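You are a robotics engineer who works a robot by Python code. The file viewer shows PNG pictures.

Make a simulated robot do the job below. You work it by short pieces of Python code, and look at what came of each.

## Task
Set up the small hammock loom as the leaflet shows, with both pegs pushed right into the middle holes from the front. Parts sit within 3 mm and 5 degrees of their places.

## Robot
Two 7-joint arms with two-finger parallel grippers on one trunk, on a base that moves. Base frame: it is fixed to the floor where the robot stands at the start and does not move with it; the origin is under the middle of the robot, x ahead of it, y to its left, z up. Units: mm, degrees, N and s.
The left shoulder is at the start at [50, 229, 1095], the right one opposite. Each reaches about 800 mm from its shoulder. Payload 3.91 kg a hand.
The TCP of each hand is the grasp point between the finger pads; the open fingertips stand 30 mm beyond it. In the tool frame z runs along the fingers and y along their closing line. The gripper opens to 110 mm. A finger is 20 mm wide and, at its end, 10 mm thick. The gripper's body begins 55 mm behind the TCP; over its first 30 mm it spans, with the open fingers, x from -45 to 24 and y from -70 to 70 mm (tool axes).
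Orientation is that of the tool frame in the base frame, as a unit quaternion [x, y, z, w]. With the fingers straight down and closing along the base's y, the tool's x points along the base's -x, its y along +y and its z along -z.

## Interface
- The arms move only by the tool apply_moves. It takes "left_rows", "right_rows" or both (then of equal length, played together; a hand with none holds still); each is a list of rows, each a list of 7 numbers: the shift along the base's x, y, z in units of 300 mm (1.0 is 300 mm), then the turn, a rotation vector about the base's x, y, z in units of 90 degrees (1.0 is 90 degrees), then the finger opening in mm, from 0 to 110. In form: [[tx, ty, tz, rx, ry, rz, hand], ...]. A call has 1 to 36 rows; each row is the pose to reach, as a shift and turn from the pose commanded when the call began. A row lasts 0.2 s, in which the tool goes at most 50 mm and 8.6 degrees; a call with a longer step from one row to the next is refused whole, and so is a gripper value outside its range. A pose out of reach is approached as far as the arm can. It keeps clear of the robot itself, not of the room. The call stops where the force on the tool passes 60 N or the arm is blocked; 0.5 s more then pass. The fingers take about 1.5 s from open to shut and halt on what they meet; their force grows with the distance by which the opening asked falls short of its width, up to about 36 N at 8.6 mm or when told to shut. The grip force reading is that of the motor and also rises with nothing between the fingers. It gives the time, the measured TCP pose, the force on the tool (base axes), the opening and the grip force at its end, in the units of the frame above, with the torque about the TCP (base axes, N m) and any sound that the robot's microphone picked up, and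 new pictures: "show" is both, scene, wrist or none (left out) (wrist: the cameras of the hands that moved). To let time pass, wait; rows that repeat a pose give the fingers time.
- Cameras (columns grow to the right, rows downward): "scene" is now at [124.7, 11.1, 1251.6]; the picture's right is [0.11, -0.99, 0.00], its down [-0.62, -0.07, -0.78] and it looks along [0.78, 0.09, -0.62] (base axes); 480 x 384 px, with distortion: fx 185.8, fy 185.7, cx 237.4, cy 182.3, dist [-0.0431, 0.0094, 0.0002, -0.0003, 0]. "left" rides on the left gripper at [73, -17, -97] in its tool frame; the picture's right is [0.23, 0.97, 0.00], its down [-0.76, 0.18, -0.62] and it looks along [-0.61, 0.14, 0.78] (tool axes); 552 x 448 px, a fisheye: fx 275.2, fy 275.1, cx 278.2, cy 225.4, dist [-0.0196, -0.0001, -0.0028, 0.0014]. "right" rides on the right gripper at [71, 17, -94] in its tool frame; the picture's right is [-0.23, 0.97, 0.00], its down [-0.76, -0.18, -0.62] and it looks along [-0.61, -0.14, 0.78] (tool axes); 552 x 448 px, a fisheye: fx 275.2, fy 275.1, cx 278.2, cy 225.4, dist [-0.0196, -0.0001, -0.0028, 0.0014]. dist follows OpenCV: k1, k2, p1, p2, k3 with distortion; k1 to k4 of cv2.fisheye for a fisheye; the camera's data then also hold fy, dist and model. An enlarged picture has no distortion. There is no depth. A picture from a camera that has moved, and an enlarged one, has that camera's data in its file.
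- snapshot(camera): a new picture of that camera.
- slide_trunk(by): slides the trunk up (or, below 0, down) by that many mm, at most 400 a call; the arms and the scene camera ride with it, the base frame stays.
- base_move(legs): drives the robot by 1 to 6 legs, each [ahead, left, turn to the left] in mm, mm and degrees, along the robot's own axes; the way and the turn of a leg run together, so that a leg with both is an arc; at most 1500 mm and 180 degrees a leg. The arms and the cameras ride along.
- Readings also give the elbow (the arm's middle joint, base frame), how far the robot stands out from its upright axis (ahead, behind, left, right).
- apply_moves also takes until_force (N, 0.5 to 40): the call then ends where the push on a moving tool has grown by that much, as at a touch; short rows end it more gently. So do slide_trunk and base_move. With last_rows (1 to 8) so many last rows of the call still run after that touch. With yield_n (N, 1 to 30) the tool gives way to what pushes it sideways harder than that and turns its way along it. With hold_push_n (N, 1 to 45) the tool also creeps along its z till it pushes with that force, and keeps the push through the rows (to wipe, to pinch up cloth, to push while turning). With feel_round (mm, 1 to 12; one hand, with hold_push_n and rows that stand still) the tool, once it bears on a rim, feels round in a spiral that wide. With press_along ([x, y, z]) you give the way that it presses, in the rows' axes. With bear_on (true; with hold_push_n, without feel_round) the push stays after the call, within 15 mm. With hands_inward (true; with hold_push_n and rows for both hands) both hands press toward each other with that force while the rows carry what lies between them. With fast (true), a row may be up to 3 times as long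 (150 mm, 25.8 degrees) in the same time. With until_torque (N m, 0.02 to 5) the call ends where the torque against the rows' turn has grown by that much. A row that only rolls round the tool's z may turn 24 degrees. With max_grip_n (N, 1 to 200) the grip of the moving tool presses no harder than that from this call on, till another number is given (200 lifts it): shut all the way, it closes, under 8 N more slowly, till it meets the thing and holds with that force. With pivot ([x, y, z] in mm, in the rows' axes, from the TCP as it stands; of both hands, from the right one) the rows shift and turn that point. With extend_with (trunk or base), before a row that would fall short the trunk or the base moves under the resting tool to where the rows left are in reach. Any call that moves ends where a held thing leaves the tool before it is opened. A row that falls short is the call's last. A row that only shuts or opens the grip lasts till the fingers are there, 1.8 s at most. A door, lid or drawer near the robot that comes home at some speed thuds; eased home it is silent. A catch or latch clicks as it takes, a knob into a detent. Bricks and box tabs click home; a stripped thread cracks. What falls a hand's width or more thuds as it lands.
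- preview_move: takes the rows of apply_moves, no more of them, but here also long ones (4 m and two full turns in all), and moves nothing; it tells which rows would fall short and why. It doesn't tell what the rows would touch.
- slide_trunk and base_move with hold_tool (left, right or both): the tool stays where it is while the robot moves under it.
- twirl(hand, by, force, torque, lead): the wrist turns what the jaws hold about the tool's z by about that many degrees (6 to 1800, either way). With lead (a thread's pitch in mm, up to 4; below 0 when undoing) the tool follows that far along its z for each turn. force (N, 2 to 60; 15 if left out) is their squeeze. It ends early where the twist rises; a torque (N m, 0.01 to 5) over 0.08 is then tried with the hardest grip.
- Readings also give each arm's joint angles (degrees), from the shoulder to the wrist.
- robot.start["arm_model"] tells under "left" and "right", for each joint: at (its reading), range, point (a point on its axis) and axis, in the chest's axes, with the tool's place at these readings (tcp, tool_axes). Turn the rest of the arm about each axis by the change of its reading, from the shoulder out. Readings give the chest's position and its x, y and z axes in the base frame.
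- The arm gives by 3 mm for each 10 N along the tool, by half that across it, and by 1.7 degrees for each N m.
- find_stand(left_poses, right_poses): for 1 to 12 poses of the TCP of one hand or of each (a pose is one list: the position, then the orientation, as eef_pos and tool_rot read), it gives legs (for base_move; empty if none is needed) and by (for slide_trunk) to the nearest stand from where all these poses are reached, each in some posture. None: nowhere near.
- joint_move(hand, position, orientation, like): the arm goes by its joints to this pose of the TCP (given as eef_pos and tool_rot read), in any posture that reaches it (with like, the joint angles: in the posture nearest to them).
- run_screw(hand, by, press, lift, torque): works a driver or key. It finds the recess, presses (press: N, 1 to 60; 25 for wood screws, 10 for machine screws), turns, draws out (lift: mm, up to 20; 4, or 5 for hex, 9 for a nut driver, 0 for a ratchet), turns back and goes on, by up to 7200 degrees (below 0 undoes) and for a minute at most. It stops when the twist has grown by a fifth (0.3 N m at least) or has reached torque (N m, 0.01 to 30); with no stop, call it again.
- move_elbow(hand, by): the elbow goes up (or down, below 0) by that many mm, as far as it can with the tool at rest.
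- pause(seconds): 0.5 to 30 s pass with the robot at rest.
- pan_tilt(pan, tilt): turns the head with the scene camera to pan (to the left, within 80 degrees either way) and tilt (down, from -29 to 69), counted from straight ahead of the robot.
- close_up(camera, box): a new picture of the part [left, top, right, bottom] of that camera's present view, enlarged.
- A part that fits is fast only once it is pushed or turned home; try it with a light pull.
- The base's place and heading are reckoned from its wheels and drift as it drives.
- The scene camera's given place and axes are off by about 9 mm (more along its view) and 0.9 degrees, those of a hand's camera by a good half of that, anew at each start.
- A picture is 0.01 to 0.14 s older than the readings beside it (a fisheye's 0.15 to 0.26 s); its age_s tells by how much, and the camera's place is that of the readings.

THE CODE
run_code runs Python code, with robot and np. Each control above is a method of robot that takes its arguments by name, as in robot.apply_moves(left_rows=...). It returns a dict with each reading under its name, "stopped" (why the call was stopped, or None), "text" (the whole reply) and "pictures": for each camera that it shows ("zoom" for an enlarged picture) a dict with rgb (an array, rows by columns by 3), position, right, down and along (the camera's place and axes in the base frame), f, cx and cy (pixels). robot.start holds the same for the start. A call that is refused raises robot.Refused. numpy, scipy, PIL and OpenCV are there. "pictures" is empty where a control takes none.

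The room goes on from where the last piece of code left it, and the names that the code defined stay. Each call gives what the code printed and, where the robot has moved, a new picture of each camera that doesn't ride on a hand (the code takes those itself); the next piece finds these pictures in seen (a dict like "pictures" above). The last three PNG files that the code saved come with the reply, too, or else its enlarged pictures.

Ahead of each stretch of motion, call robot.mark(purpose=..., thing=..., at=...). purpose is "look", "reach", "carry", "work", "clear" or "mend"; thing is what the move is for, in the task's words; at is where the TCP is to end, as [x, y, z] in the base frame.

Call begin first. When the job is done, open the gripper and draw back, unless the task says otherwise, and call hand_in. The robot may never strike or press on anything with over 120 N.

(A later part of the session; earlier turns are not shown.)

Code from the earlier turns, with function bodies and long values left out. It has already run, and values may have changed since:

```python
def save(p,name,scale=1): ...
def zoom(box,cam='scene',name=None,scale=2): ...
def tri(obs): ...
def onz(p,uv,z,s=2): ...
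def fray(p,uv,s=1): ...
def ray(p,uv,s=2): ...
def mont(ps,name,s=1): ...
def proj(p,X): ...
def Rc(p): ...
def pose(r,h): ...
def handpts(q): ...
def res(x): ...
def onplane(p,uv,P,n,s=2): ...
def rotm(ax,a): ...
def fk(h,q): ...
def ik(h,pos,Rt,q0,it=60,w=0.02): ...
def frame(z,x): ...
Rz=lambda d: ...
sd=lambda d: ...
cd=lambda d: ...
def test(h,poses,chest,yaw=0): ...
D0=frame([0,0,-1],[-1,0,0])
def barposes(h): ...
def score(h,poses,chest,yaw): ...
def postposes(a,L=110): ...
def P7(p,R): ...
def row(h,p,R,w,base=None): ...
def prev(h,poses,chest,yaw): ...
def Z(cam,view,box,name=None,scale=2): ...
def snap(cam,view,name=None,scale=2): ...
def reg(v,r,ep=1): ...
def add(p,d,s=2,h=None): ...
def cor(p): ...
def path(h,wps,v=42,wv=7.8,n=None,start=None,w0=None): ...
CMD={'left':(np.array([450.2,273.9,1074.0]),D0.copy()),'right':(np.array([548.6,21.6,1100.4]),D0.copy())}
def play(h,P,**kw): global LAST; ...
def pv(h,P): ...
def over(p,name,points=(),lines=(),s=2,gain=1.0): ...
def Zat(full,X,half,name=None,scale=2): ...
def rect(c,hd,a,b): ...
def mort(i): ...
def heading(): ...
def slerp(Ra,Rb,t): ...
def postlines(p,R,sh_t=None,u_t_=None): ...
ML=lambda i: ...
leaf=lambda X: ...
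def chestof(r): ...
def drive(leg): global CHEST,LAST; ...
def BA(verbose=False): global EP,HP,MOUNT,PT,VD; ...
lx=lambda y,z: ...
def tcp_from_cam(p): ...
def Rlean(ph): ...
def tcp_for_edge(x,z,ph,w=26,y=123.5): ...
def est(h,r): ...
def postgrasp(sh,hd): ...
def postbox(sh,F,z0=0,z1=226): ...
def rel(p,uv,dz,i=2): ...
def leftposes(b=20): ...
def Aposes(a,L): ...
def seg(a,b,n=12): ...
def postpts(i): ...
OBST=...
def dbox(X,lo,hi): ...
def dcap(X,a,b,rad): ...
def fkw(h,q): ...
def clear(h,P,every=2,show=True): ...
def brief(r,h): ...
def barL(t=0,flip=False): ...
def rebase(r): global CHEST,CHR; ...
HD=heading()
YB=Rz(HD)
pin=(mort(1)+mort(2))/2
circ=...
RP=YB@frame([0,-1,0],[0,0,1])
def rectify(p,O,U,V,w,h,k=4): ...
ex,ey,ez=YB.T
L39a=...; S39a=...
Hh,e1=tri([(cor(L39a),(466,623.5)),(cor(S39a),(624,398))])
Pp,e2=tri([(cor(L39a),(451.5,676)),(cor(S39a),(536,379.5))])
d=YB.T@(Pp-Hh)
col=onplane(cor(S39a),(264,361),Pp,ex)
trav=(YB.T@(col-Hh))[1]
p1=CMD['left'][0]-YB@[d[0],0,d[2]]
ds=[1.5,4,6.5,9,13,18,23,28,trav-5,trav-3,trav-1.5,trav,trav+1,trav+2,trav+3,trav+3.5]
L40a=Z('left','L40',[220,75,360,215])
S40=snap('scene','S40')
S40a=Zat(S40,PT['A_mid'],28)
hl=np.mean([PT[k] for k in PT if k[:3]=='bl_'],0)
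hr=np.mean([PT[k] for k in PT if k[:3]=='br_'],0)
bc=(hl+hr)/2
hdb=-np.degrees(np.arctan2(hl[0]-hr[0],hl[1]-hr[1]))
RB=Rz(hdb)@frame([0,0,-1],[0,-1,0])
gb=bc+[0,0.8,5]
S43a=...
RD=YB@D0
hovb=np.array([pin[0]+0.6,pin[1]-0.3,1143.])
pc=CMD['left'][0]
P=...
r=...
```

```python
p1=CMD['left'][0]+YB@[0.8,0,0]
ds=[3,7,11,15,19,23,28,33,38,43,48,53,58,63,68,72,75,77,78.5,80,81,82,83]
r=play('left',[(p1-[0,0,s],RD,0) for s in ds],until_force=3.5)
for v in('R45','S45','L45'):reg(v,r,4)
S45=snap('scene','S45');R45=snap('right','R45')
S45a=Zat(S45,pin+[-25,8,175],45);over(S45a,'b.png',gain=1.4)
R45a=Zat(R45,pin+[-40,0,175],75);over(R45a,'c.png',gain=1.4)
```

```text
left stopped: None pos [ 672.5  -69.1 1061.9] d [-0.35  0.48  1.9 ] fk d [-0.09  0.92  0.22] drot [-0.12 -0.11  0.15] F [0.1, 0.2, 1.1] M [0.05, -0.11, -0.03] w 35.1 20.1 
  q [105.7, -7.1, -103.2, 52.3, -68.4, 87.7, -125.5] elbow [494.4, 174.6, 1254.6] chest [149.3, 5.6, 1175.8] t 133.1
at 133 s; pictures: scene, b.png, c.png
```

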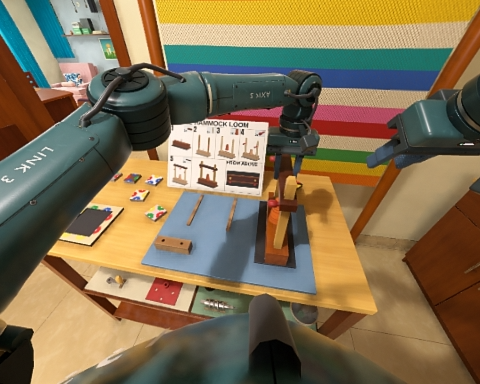

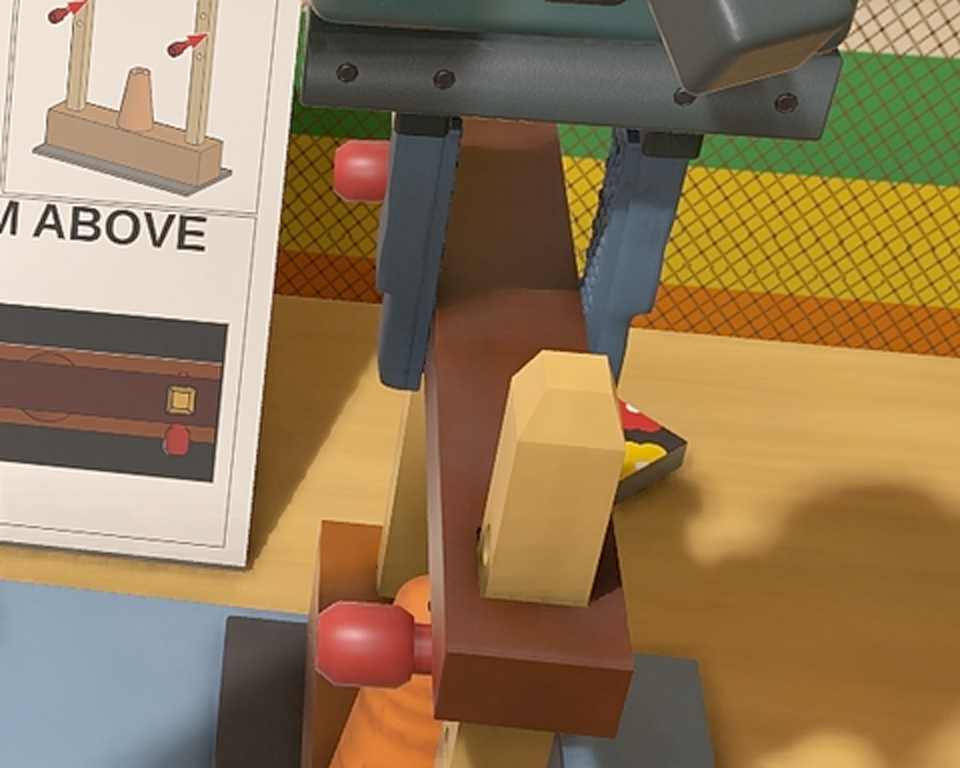

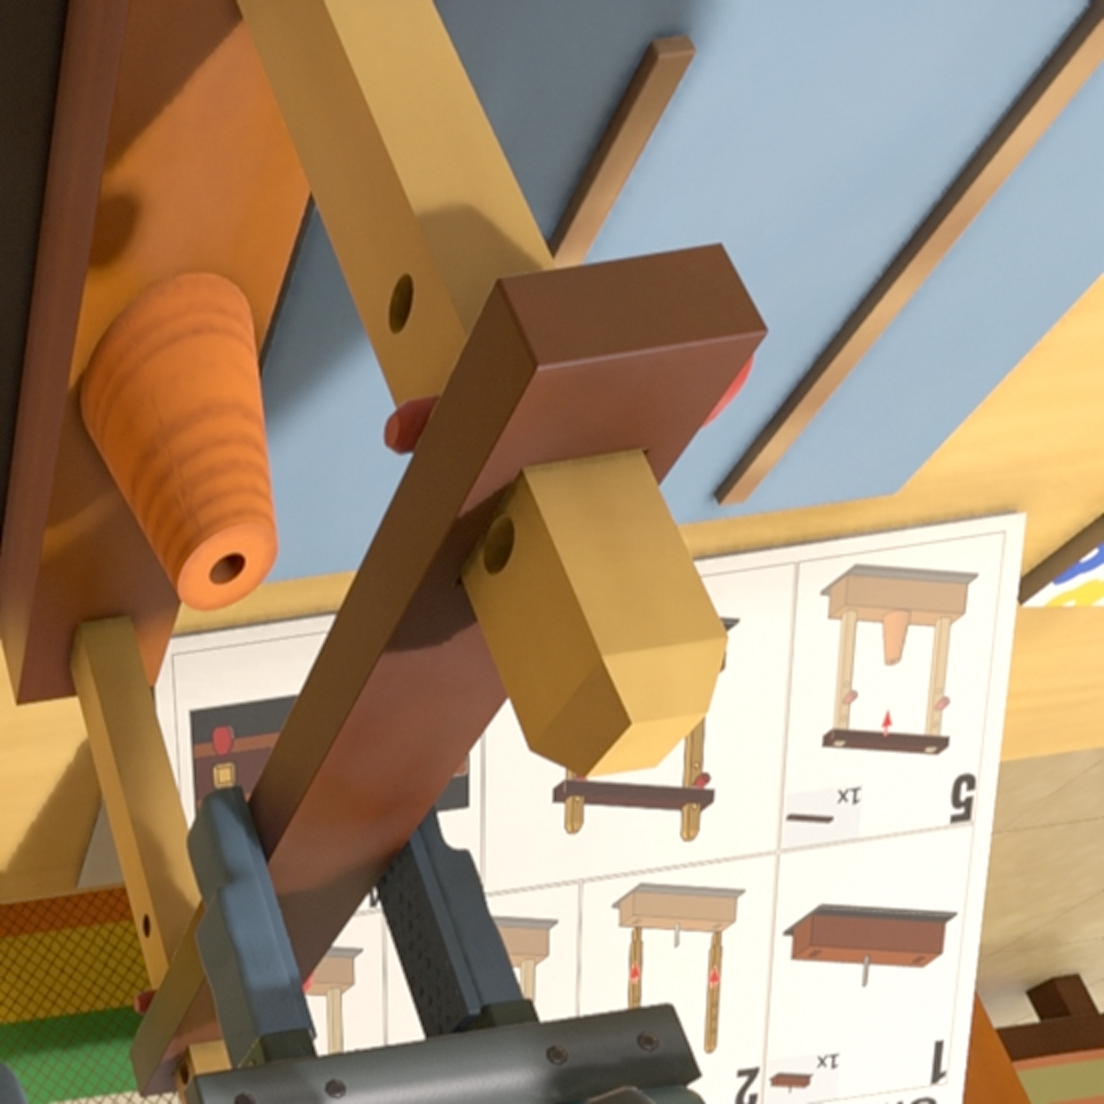

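```python
pc=CMD['left'][0].copy();Rend=YB@frame([0,-sd(35),-cd(35)],[-1,0,0]);pend=np.array([660,95,1115.])
P=path('left',[(pc+[0,3,55],RD,64),(pend,Rend,80)],w0=60,v=30)
clear('left',P,show=False)
if pv('left',P):
    robot.mark(purpose='clear',thing='top bar',at=pend.tolist())
    r=play('left',[(pc,RD,60)]);r=play('left',P)
for v in('R46','S46','L46'):reg(v,r,4)
S46=snap('scene','S46');R46=snap('right','R46');L46=snap('left','L46')
L46a=Zat(L46,pin+[0,0,125],135);over(L46a,'a.png',gain=1.3)
S46a=Zat(S46,pin+[-25,8,165],52);over(S46a,'b.png',gain=1.3)
R46a=Zat(R46,pin+[-50,0,135],100);over(R46a,'c.png',gain=1.3)
```

```text
worst {'postB': (0, 'body', 53), 'pin': (0, 'fing', 122), 'cone': (0, 'fing', 93), 'base': (0, 'fing', 172), 'postA': (0, 'cam', 42), 'rack': (0, 'fing', 214)}
9 rows: every row is in reach
left stopped: None pos [ 672.2  -68.7 1061.4] d [-0.65  0.88  1.4 ] fk d [-0.58  0.44 -0.17] drot [-0.12 -0.11  0.15] F [-0.2, 0.1, -0.8] M [0.01, -0.04, 0.0] w 60.4 0.0 
  q [105.7, -7.1, -103.2, 52.5, -68.5, 87.6, -125.4] elbow [494.4, 174.6, 1254.6] chest [149.4, 5.6, 1175.8] t 133.9
left stopped: None pos [ 659.5   95.2 1116.5] d [-0.5  0.2  1.5] fk d [-0.73  0.51  0.02] drot [-0.17 -0.2   0.19] F [-0.6, -1.2, 0.0] M [0.02, -0.01, 0.0] w 80.0 0.1 
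  q [102.2, 38.7, -90.9, 85.7, -55.8, 72.7, -137.5] elbow [450.6, 413.4, 1231.1] chest [149.3, 5.8, 1175.8] t 136.1
at 136 s; pictures: scene, a.png, b.png, c.png
```

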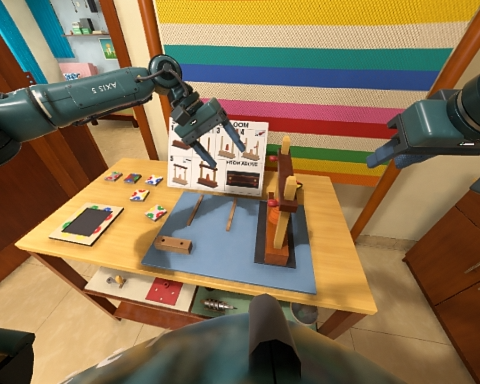

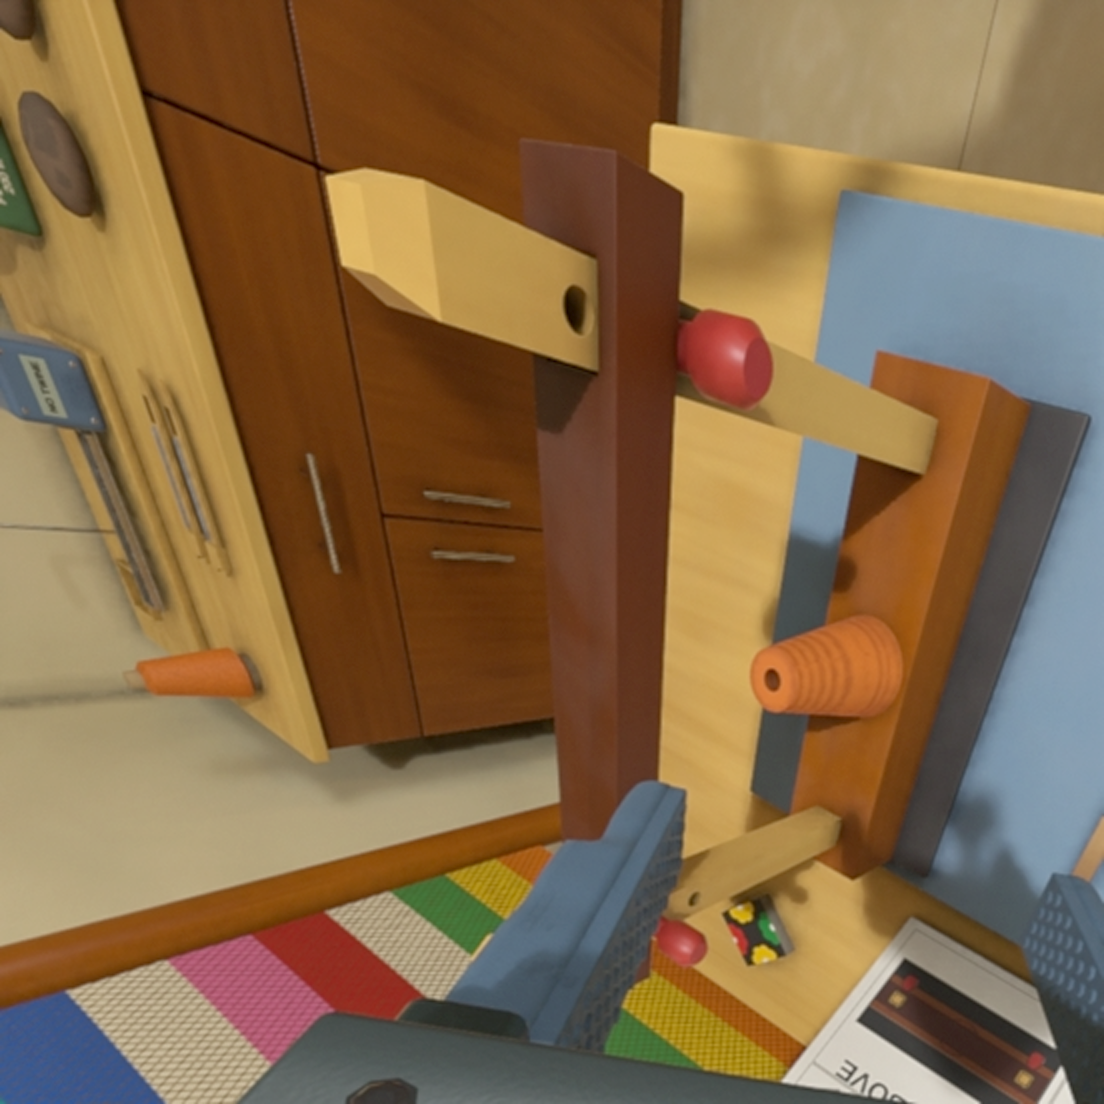

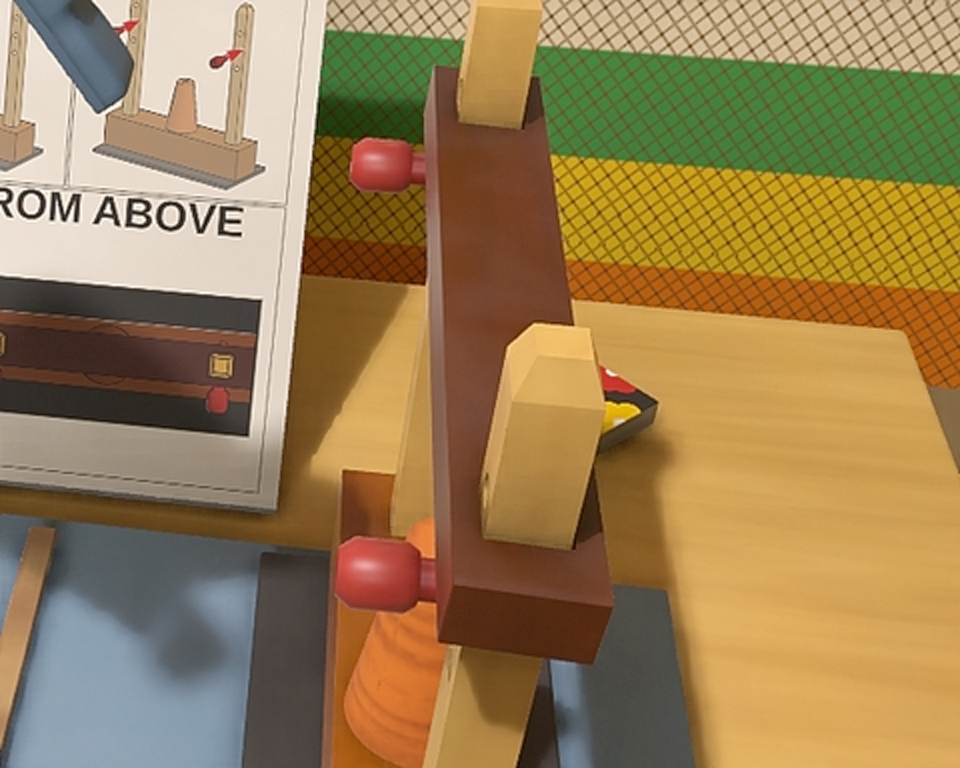

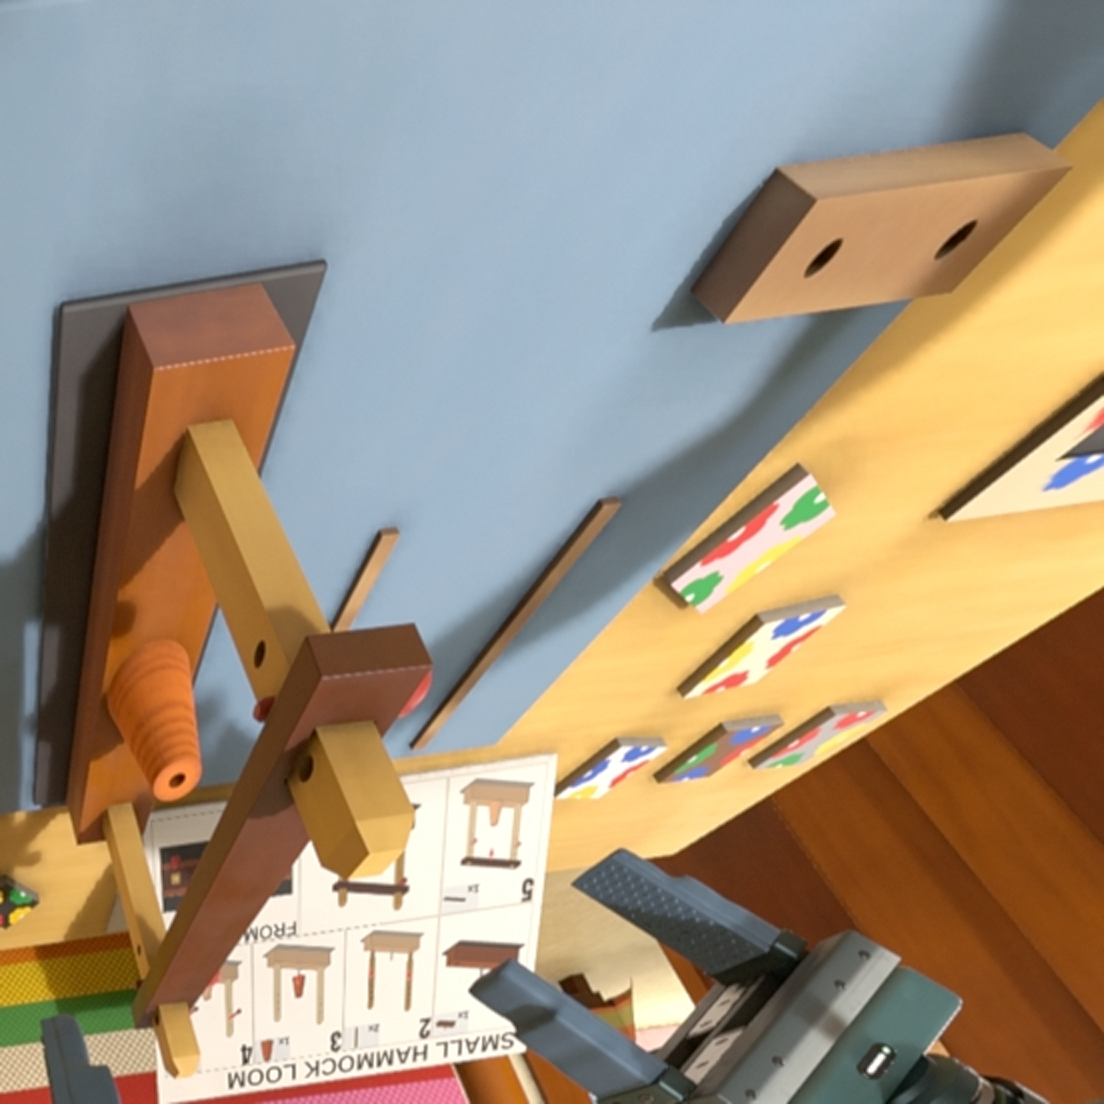

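```python
add(L46a,{'b_nl':(991,376),'b_nr':(877,351),'b_fl':(855,878),'F_nl':(615,151),'F_nr':(520,139),'F_nlb':(683,193),'F_cone':(773,680),'lf6':(907,958),'lf4':(1024,1078)})
add(R46a,{'b_nl':(295,345),'b_nr':(155,369),'b_fr':(77,844),'F_nl':(433,665),'F_nr':(321,678),'F_nlb':(415,623),'F_cone':(177,780),'blk_nr':(816,199),'blk_fr':(724,323),'F_fr':(138,1029)})
add(S46a,{'b_fl':(343,470),'F_nl':(452,587),'F_nr':(613,606),'F_nlb':(438,643),'lf6':(249,436),'F_fr':(540,76),'pl_fl':(261,552)})
BA();pin=(mort(1)+mort(2))/2;YB=Rz(heading());ex,ey,ez=YB.T
for k in PT:
    if k[:2]=='F_':print(k,YB.T@(PT[k]-pin))
d=YB.T@(PT['F_nl']-PT['F_nr']);print('bar roll',np.degrees(np.arctan2(d[2],d[1])))
def pegl(c): return [circ(c+y*ey,rad,ey) for y,rad in((42,6),(38,9),(25,9),(10,5.5),(-19,4))]
M=[]
for s in(-100,100): M+=pegl(pin+s*ex+160.7*ez)+postbox(pin+s*ex,YB,0,224)
Sa=Zat(S46,pin-100*ex+165*ez+10*ey,28);Sb=Zat(S46,pin+100*ex+175*ez+10*ey,24)
over(Sa,'a.png',[],M,gain=1.3);over(Sb,'b.png',[],M,gain=1.3)
La=Zat(L46,pin-100*ex+160*ez+20*ey,45);over(La,'c.png',[],M,gain=1.3)
```

```text
cost 148.3 501 epoch [-0.74 -0.64  0.12  0.23  0.6   0.08 -0.14  0.89  0.12  0.15  0.66  0.01]
{'scene': array([-1.42, 11.82, -6.83,  0.52,  0.37,  0.32]), 'left': array([-2.45,  1.5 ,  1.61, -0.78,  0.24, -0.42]), 'right': array([  1.17,  -1.81, -16.5 ,   0.14,  -0.02,   0.11])}
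[('L46', 'lf6', 3.7)]
F_nl [-128.27   17.81  184.31]
F_nr [-128.11  -18.1   183.42]
F_nlb [-127.99   18.6   165.31]
F_cone [ 1.51  0.4  79.48]
F_fr [123.41 -17.96 186.15]
bar roll 1.4156147097015657
at 136 s; pictures: a.png, b.png, c.png
```

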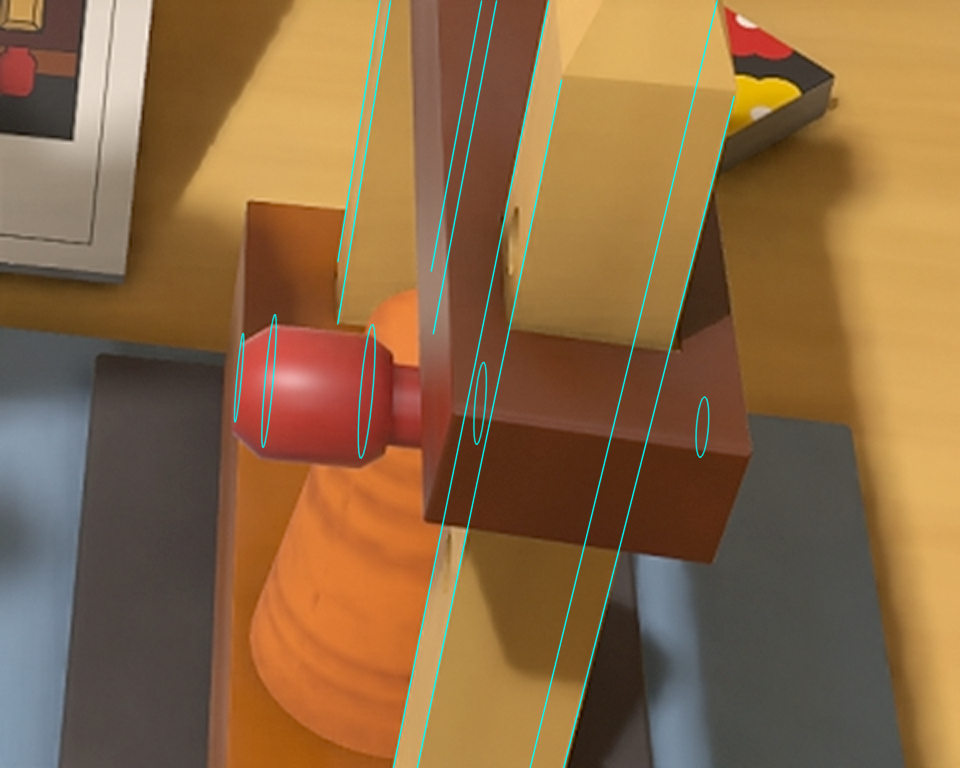

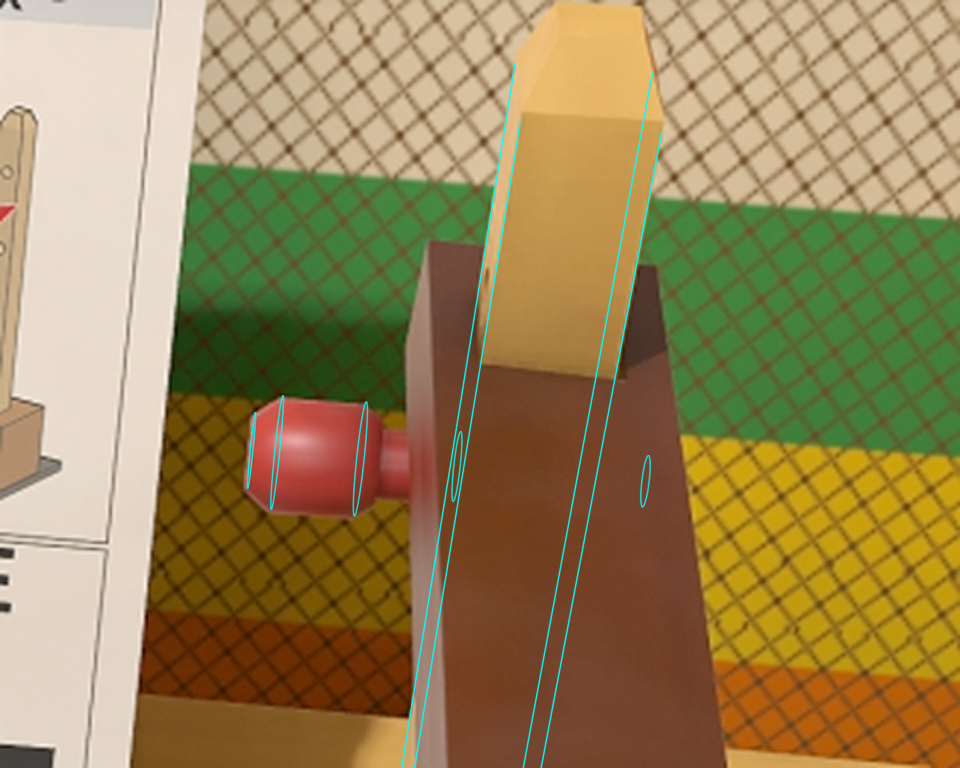

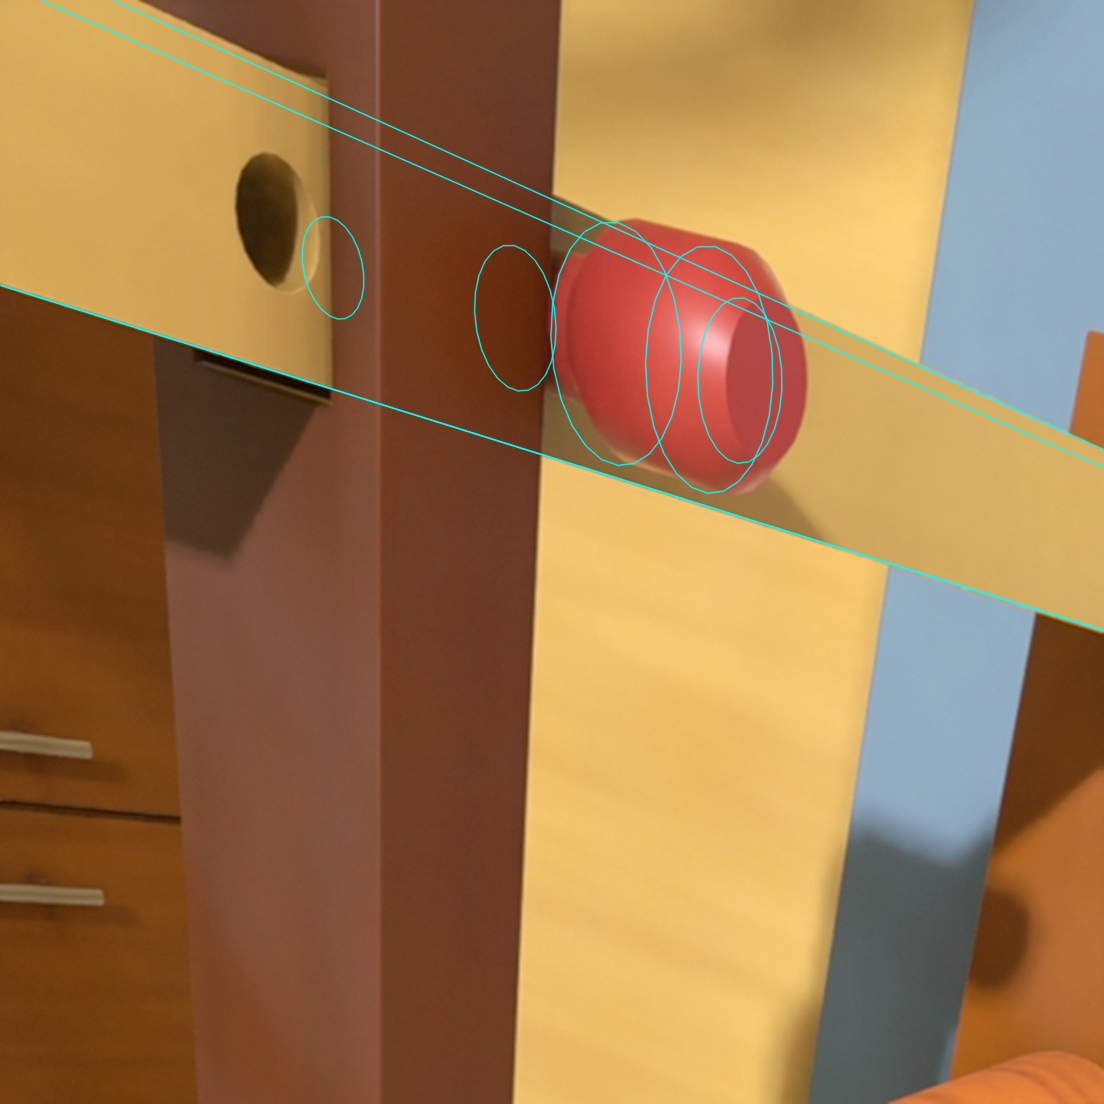

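Request:
hand_in()

```text
Handed in.
```

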